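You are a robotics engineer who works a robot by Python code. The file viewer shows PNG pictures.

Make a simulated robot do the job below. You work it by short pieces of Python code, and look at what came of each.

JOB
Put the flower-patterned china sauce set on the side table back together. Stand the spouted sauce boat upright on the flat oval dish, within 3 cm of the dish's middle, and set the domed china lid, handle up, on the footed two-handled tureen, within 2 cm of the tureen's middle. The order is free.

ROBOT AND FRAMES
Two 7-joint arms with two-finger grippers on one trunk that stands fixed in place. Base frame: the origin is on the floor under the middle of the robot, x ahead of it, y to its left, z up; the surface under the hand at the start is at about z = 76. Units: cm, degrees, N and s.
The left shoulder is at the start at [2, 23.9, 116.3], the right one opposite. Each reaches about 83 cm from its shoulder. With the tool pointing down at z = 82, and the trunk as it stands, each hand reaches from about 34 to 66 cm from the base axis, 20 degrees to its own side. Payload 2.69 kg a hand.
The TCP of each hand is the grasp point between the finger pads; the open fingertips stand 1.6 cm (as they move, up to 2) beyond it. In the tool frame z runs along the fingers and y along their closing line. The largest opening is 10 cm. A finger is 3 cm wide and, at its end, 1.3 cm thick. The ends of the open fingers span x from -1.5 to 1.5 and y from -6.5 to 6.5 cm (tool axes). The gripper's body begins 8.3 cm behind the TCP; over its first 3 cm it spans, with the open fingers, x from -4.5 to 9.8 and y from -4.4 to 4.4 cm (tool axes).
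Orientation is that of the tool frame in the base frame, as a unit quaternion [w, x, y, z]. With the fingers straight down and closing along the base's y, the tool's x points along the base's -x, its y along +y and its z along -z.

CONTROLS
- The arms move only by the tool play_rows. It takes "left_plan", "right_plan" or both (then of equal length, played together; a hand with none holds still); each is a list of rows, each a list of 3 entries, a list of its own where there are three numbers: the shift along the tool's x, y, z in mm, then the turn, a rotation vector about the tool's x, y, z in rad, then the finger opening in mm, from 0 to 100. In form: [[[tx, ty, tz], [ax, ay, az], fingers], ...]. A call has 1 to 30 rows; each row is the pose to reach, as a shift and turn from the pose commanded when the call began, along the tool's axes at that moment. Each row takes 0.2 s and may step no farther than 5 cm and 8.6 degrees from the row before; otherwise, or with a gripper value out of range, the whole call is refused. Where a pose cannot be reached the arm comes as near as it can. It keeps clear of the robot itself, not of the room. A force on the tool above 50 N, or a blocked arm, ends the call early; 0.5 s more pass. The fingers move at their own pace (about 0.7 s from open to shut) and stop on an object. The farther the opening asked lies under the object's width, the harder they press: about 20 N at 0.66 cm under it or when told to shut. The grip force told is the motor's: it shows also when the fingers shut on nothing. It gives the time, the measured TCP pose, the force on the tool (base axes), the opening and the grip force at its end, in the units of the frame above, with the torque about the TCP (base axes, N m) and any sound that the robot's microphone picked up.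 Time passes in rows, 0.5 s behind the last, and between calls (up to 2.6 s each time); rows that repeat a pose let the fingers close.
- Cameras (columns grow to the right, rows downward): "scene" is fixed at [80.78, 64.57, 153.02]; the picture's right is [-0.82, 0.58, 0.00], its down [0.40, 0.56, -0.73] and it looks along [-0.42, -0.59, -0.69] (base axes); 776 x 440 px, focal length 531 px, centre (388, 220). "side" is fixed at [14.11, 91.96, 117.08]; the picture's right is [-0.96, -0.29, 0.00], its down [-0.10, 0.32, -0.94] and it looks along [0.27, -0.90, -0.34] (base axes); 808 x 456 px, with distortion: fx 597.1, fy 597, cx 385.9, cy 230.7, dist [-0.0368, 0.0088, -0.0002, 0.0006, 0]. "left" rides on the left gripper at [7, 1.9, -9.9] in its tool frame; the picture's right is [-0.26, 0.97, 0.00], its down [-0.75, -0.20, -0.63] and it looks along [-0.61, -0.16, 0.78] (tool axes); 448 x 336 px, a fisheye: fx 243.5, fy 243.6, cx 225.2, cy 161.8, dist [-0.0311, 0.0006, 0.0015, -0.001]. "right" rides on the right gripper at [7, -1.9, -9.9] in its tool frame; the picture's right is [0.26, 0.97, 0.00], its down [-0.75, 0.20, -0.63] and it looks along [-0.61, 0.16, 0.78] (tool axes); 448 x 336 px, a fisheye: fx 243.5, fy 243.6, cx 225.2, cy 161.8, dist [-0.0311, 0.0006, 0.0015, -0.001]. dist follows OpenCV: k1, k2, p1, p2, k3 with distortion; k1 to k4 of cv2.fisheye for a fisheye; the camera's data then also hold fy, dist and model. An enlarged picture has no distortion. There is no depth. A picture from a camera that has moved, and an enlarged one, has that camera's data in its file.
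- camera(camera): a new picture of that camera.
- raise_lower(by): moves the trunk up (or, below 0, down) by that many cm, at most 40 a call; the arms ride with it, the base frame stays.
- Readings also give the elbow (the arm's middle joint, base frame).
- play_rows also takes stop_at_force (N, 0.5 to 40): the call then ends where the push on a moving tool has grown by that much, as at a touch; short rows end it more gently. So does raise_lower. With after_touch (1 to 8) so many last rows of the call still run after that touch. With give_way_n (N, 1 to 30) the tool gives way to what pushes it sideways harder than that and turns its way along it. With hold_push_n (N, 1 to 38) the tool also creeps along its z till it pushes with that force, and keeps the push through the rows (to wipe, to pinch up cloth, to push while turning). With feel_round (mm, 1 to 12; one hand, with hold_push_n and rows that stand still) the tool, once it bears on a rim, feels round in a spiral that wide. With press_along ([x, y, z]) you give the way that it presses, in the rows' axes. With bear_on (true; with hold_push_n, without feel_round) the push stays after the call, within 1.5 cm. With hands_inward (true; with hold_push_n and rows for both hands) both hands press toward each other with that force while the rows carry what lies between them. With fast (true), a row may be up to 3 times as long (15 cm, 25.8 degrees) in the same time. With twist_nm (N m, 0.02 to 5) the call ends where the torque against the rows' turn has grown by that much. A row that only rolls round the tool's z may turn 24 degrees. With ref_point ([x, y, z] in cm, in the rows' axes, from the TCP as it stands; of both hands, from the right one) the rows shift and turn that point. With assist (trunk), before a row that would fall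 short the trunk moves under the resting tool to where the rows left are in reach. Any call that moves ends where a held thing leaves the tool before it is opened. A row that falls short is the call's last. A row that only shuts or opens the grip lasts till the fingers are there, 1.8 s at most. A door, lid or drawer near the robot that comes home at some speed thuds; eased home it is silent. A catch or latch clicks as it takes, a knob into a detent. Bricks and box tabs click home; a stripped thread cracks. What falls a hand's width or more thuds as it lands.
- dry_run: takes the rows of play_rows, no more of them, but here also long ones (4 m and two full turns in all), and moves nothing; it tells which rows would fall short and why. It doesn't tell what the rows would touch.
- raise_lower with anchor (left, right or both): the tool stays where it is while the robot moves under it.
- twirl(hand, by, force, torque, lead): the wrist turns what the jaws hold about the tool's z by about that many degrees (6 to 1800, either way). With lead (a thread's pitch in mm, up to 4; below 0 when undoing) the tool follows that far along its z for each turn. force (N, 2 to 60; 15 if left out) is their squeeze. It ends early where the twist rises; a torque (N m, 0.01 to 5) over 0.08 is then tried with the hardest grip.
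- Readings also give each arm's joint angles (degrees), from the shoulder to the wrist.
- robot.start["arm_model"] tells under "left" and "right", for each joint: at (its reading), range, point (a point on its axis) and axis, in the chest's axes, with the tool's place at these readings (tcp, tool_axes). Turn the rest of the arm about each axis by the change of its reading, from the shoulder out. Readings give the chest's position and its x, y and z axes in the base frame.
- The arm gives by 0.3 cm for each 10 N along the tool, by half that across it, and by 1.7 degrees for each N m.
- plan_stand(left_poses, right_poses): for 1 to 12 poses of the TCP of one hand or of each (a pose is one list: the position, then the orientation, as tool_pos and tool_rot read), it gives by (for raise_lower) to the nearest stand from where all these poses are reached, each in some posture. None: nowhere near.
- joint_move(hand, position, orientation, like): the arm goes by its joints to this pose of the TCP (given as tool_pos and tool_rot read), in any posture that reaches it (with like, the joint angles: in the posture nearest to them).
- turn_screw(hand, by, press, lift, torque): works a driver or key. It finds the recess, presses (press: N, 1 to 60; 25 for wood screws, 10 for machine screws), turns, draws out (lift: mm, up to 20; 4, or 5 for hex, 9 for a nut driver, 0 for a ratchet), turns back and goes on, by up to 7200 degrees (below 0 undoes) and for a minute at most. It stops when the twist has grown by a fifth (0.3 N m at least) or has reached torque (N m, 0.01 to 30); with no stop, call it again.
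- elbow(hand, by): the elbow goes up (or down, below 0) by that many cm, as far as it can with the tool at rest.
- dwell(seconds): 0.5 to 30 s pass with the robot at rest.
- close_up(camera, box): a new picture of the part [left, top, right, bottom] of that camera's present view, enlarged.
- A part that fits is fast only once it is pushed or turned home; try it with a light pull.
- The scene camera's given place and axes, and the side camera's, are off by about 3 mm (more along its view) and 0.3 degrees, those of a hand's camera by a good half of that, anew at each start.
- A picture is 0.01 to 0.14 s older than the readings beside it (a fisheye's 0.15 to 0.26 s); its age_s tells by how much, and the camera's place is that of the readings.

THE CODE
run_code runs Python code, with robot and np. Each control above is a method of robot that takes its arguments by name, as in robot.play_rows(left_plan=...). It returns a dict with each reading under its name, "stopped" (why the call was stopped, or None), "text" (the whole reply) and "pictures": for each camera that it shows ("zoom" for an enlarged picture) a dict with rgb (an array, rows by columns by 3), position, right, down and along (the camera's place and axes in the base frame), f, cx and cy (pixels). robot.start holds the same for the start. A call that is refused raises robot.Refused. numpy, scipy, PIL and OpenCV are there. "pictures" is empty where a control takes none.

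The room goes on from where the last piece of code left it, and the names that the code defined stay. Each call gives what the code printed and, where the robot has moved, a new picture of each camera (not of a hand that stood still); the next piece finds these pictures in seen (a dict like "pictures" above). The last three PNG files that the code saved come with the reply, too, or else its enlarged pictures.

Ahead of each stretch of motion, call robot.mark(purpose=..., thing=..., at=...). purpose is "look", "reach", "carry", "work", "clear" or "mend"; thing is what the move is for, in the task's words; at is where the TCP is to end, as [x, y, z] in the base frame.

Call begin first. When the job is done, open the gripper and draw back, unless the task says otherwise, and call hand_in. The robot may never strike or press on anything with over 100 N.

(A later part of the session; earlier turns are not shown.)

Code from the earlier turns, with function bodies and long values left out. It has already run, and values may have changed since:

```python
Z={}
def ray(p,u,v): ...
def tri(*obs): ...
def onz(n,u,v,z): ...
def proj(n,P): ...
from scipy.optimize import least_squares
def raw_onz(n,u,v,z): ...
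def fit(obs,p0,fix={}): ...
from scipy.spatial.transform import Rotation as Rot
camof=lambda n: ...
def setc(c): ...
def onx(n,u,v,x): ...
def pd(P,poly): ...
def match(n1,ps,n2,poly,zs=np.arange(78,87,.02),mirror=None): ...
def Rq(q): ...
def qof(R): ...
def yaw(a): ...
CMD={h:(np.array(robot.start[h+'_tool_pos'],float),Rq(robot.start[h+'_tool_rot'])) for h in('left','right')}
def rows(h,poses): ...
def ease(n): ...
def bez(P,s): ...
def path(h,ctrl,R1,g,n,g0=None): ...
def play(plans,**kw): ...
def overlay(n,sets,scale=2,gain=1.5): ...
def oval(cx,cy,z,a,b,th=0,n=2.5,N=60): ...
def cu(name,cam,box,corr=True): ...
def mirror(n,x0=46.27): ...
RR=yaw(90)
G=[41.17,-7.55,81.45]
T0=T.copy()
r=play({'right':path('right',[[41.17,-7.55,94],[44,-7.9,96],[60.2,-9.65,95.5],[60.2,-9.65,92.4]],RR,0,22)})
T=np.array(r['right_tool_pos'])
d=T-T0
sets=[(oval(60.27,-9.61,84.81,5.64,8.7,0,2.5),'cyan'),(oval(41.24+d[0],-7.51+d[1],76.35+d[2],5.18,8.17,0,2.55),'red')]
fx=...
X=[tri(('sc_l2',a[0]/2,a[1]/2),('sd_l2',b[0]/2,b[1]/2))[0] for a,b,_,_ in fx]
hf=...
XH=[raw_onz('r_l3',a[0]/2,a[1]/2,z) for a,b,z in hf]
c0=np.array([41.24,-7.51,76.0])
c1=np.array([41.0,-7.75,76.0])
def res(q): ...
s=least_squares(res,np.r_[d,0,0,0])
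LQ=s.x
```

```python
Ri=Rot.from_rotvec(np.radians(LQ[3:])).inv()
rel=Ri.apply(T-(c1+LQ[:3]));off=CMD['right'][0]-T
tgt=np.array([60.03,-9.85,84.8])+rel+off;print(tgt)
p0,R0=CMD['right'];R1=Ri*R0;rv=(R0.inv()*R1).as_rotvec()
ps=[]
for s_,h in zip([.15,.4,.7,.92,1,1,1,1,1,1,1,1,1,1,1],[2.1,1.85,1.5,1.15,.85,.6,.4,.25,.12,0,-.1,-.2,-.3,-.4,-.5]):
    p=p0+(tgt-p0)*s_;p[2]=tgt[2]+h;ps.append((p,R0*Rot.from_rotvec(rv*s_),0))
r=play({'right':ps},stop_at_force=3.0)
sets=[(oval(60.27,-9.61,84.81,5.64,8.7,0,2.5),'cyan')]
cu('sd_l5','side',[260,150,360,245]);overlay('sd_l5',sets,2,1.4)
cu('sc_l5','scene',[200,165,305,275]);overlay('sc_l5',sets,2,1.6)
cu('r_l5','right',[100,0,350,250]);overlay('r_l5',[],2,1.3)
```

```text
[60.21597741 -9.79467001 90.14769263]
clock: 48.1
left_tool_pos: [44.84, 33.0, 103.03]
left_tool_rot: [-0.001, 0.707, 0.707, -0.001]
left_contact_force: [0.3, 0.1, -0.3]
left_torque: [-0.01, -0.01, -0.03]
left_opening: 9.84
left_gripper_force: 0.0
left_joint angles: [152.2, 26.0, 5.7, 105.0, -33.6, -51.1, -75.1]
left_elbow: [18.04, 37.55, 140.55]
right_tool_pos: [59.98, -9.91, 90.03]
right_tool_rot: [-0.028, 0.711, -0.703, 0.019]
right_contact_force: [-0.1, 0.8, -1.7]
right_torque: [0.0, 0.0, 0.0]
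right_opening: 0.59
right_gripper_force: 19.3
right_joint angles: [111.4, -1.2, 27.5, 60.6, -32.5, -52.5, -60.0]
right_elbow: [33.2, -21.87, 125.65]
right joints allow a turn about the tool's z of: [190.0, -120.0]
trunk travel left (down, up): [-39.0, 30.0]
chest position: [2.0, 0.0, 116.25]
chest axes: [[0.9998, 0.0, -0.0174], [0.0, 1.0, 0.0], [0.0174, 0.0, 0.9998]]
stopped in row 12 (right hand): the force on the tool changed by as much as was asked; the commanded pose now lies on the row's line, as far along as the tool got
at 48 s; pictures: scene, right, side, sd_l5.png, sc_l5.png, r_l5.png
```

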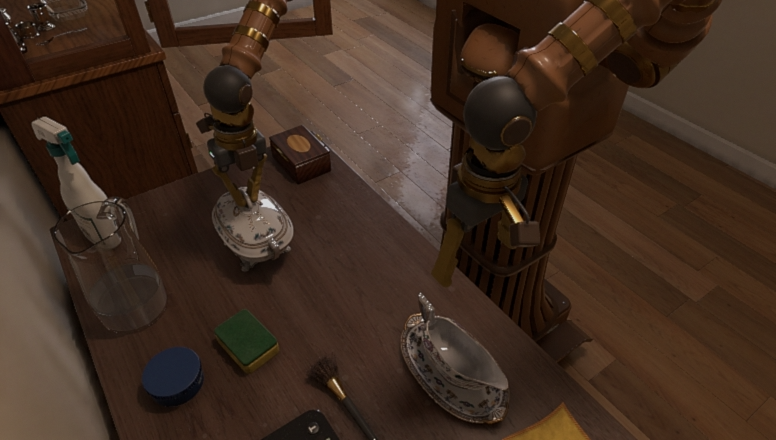

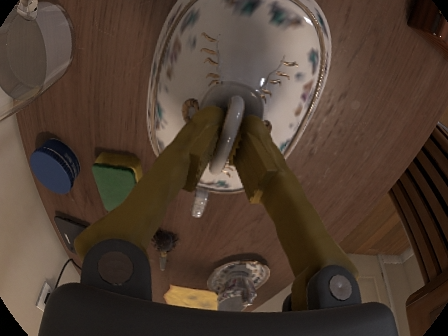

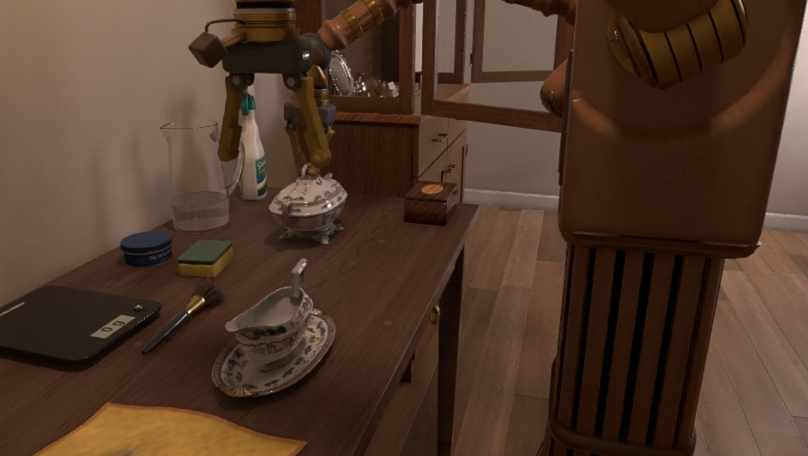

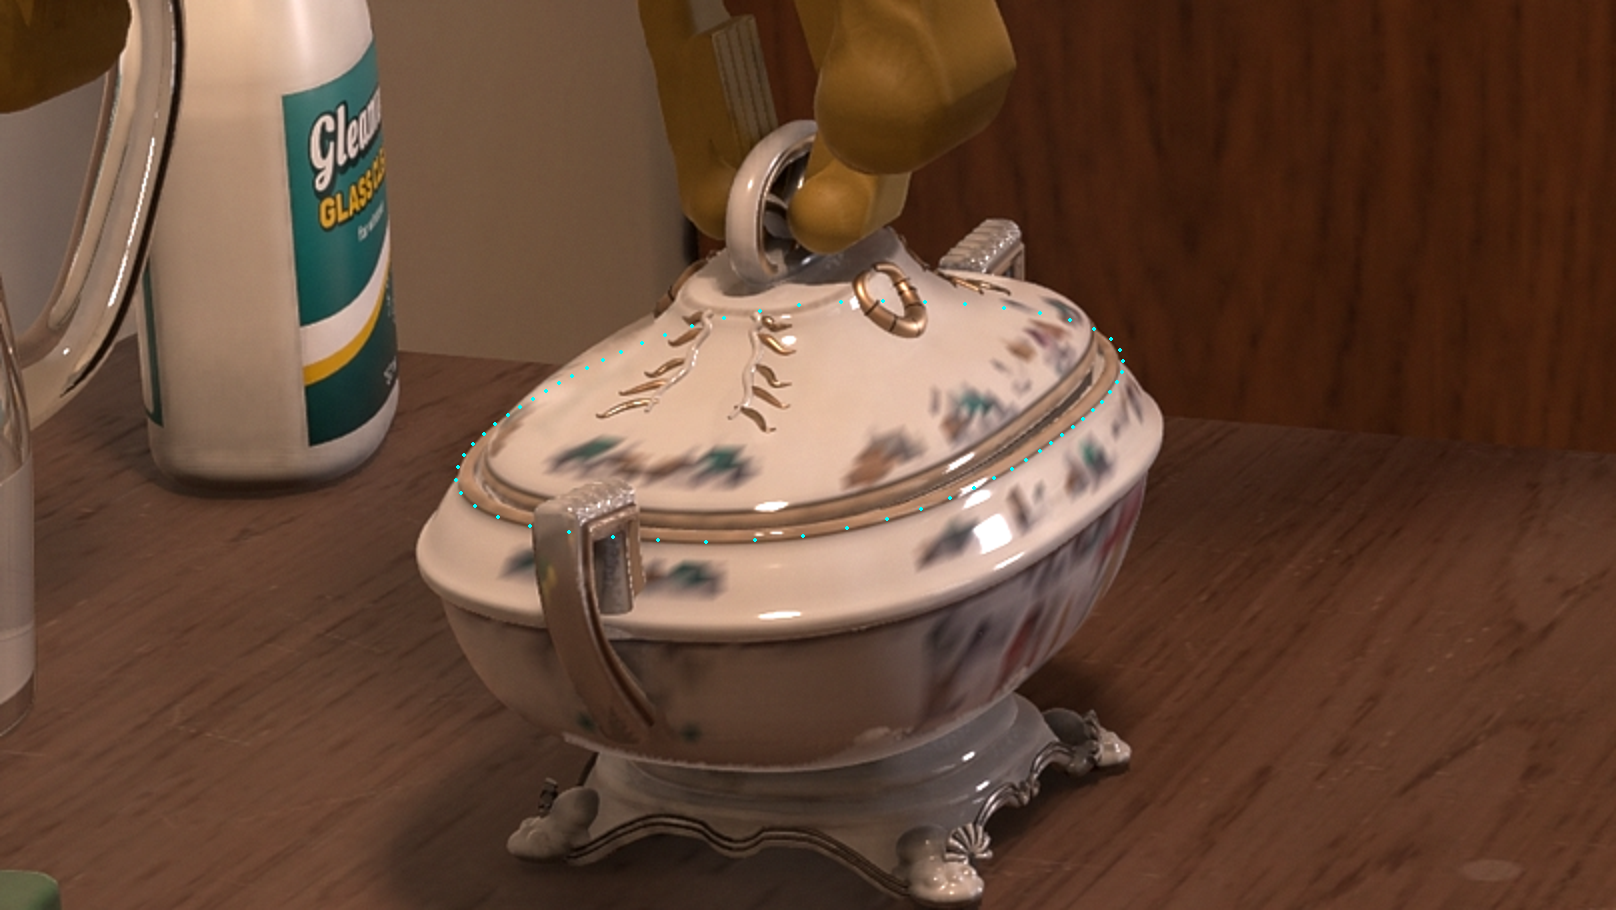

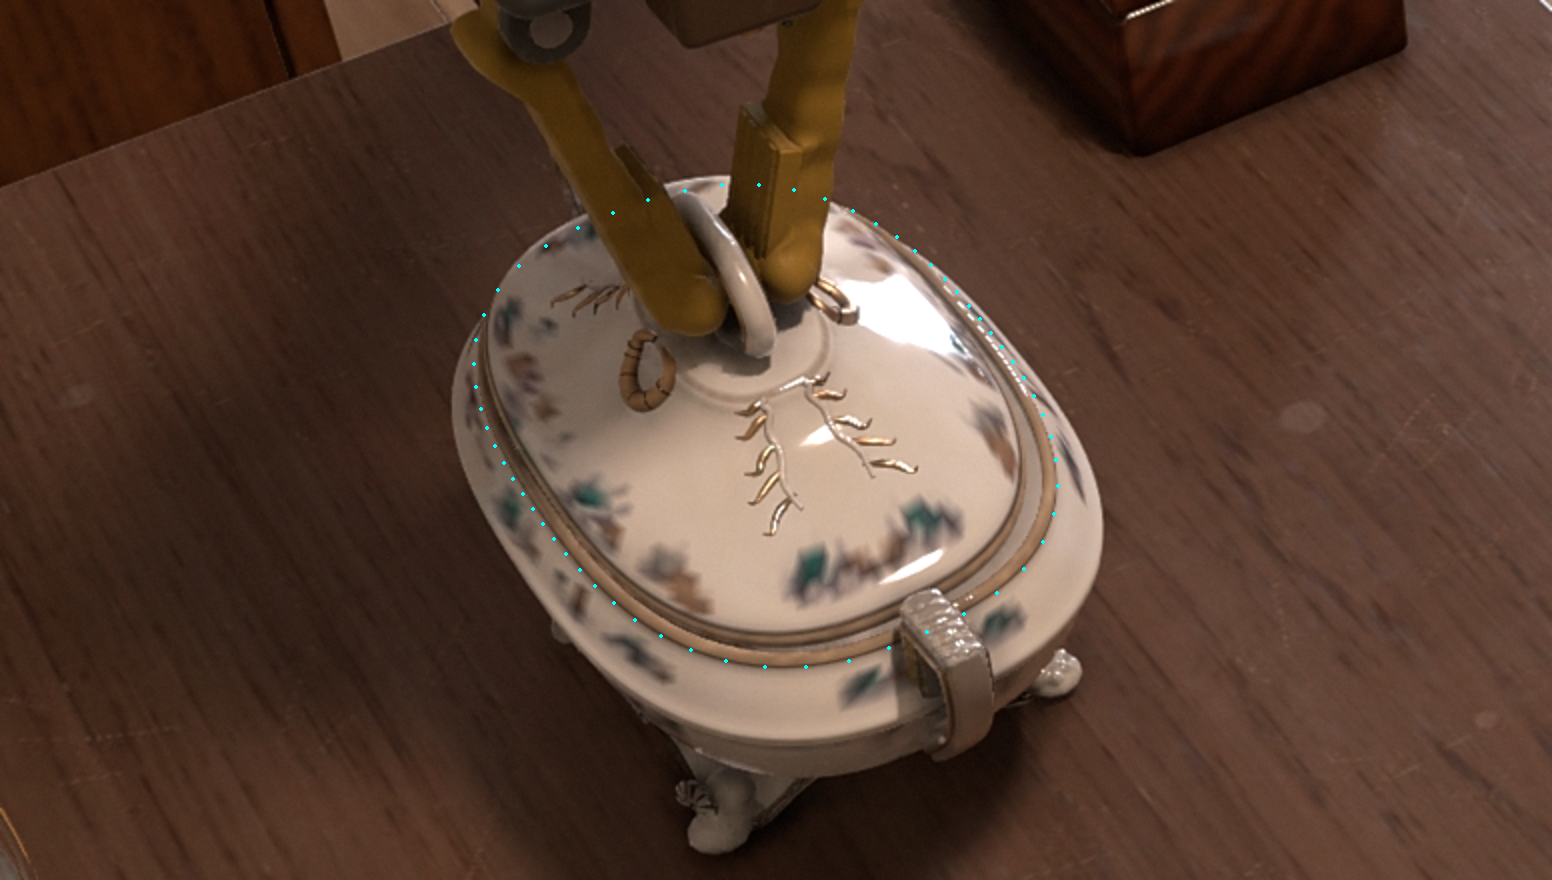

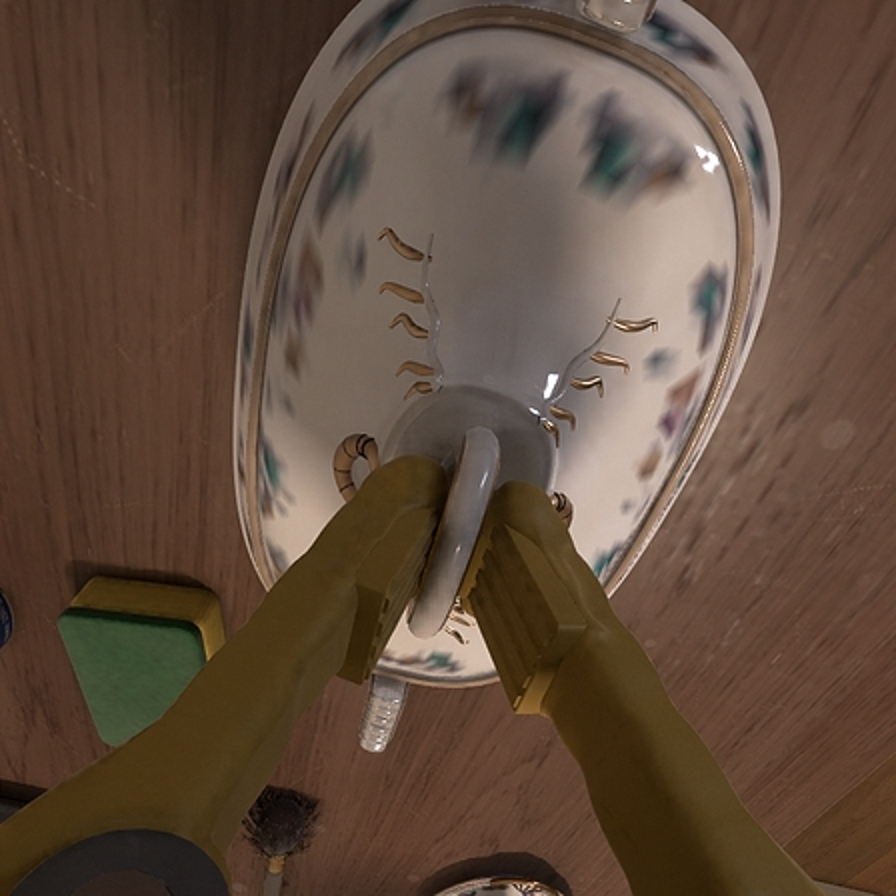

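```python
robot.mark(purpose='clear',thing='china lid',at=[49,-13,106])
p,R=CMD['right']
ps=[(p+[0,0,-.12],R,0),(p+[0,0,-.15],R,13),(p+[0,0,-.15],R,19),(p+[0,0,-.05],R,26),(p+[0,0,.1],R,32)]
q0=p+[0,0,.1];rv=(R.inv()*RR).as_rotvec()
ps+=[(bez([q0,q0+[0,0,9],[57,-11,104],[49,-13,106]],s_),R*Rot.from_rotvec(rv*s_),min(60,36+4*i)) for i,s_ in enumerate(ease(13))]
r=play({'right':ps})
cu('sd_l6','side',[260,150,360,245]);overlay('sd_l6',sets,2,1.4)
cu('sc_l6','scene',[200,165,305,275]);overlay('sc_l6',sets,2,1.6)
```

```text
clock: 52.6
left_tool_pos: [44.84, 33.0, 103.03]
left_tool_rot: [-0.001, 0.707, 0.707, -0.002]
left_contact_force: [0.0, 0.4, 0.1]
left_torque: [0.0, 0.0, 0.0]
left_opening: 9.84
left_gripper_force: 0.0
left_joint angles: [152.2, 26.0, 5.8, 105.0, -33.5, -51.1, -75.1]
left_elbow: [18.04, 37.55, 140.55]
right_tool_pos: [49.03, -13.18, 105.8]
right_tool_rot: [-0.008, 0.709, -0.705, 0.003]
right_contact_force: [-0.6, 0.9, -0.4]
right_torque: [-0.02, 0.01, 0.02]
right_opening: 5.97
right_gripper_force: 0.1
right_joint angles: [142.7, 8.8, 29.0, 93.2, -28.7, -57.3, -55.4]
right_elbow: [23.16, -27.46, 139.92]
right joints allow a turn about the tool's z of: [160.0, -130.0]
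trunk travel left (down, up): [-39.0, 30.0]
chest position: [1.99, 0.0, 116.25]
chest axes: [[0.9998, 0.0, -0.0173], [0.0, 1.0, 0.0], [0.0173, 0.0, 0.9998]]
at 53 s; pictures: scene, right, side, sd_l6.png, sc_l6.png
```

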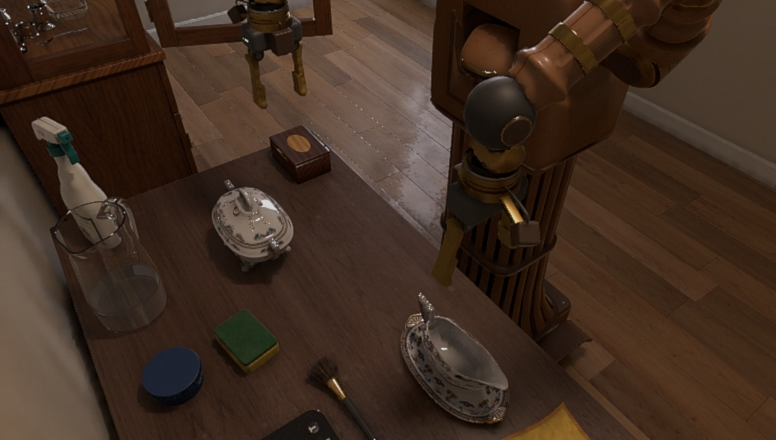

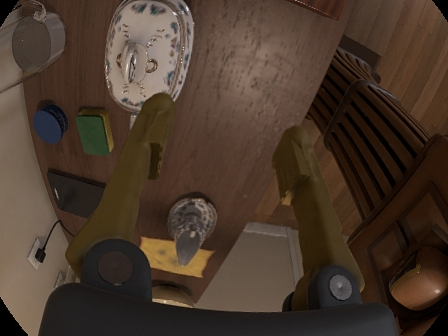

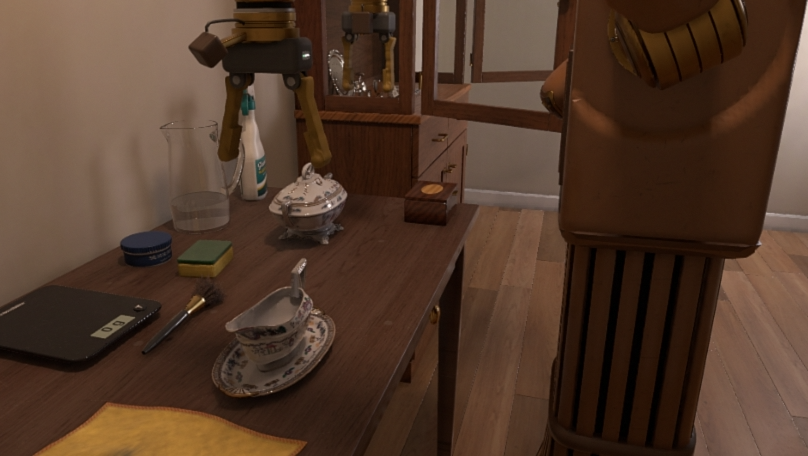

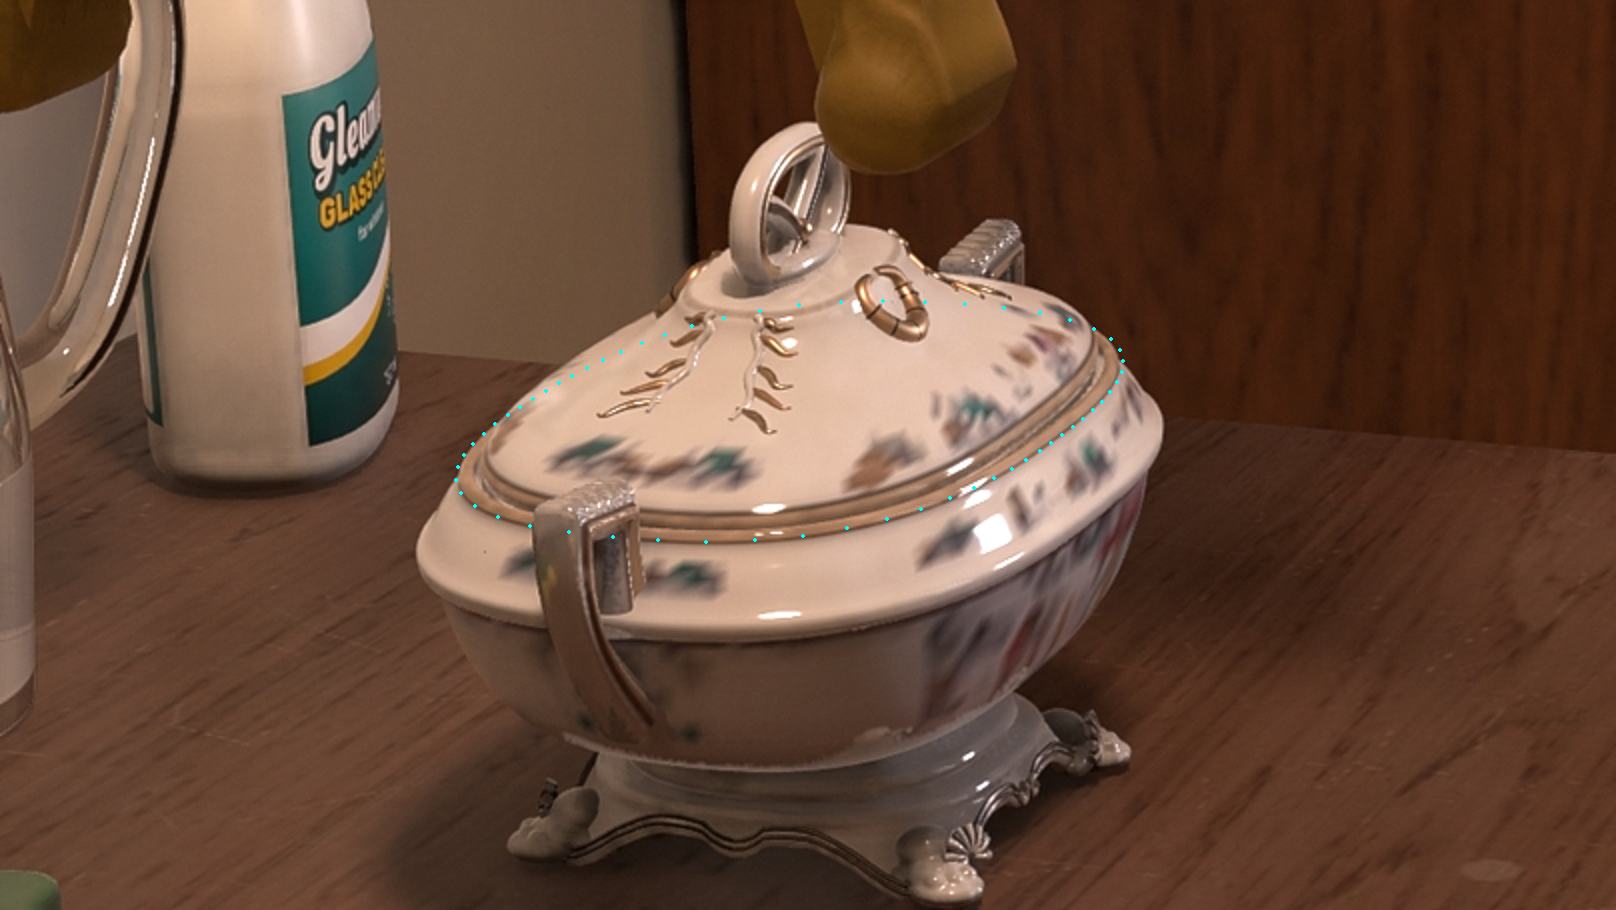

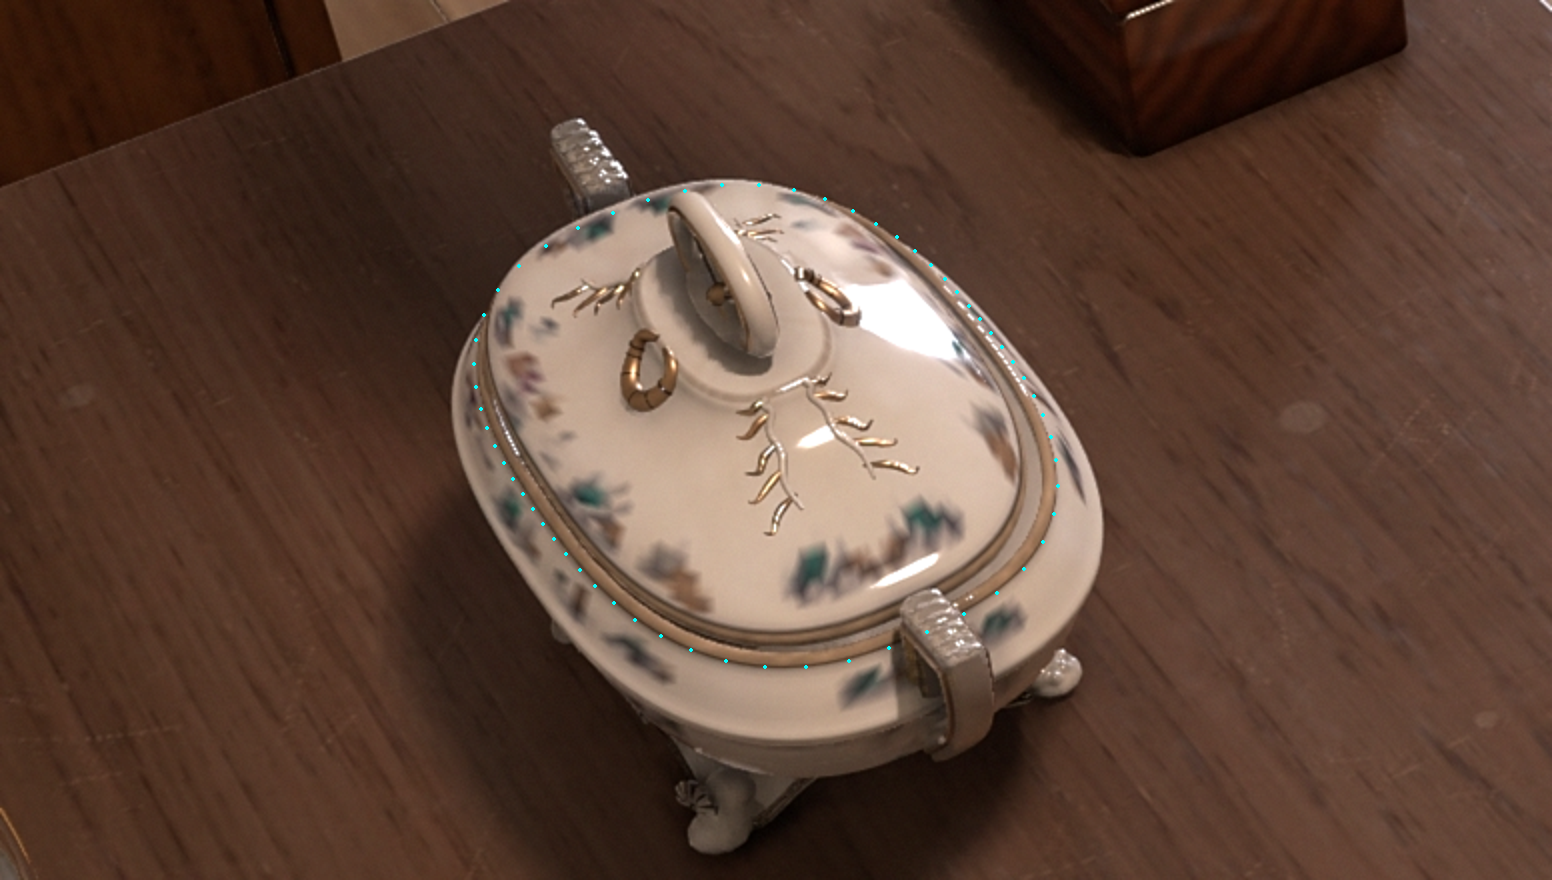

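```python
A=[tri(('sc_l6',a[0]/2,a[1]/2),('sd_l6',b[0]/2,b[1]/2))[0] for a,b in [((918,469),(775,431)),((765,534),(597,415)),((802,509),(648,410)),((874,478),(730,420))]]
dd=np.mean(np.array(A)-np.array([X[i] for i in(0,1,4,5)]),0);print('lid centre',(c0+dd).round(2),'tureen 60.27 -9.61 84.81')
chip=tri(('sd_b9',699/1.5,243/1.5),('sc_b9',450/1.5,206/1.5));print('boat centre',chip[0]-[46.25,5.51,79.4]+[46.27,11.0,76],chip[1],'dish 46.24 33.2')
```

```text
lid centre [60.38 -9.75 84.65] tureen 60.27 -9.61 84.81
boat centre [46.32 33.13 76.43] [0.06, 0.06] dish 46.24 33.2
at 53 s; pictures: none, as the robot has not moved
```

Request:
hand_in()

```text
Handed in.
```

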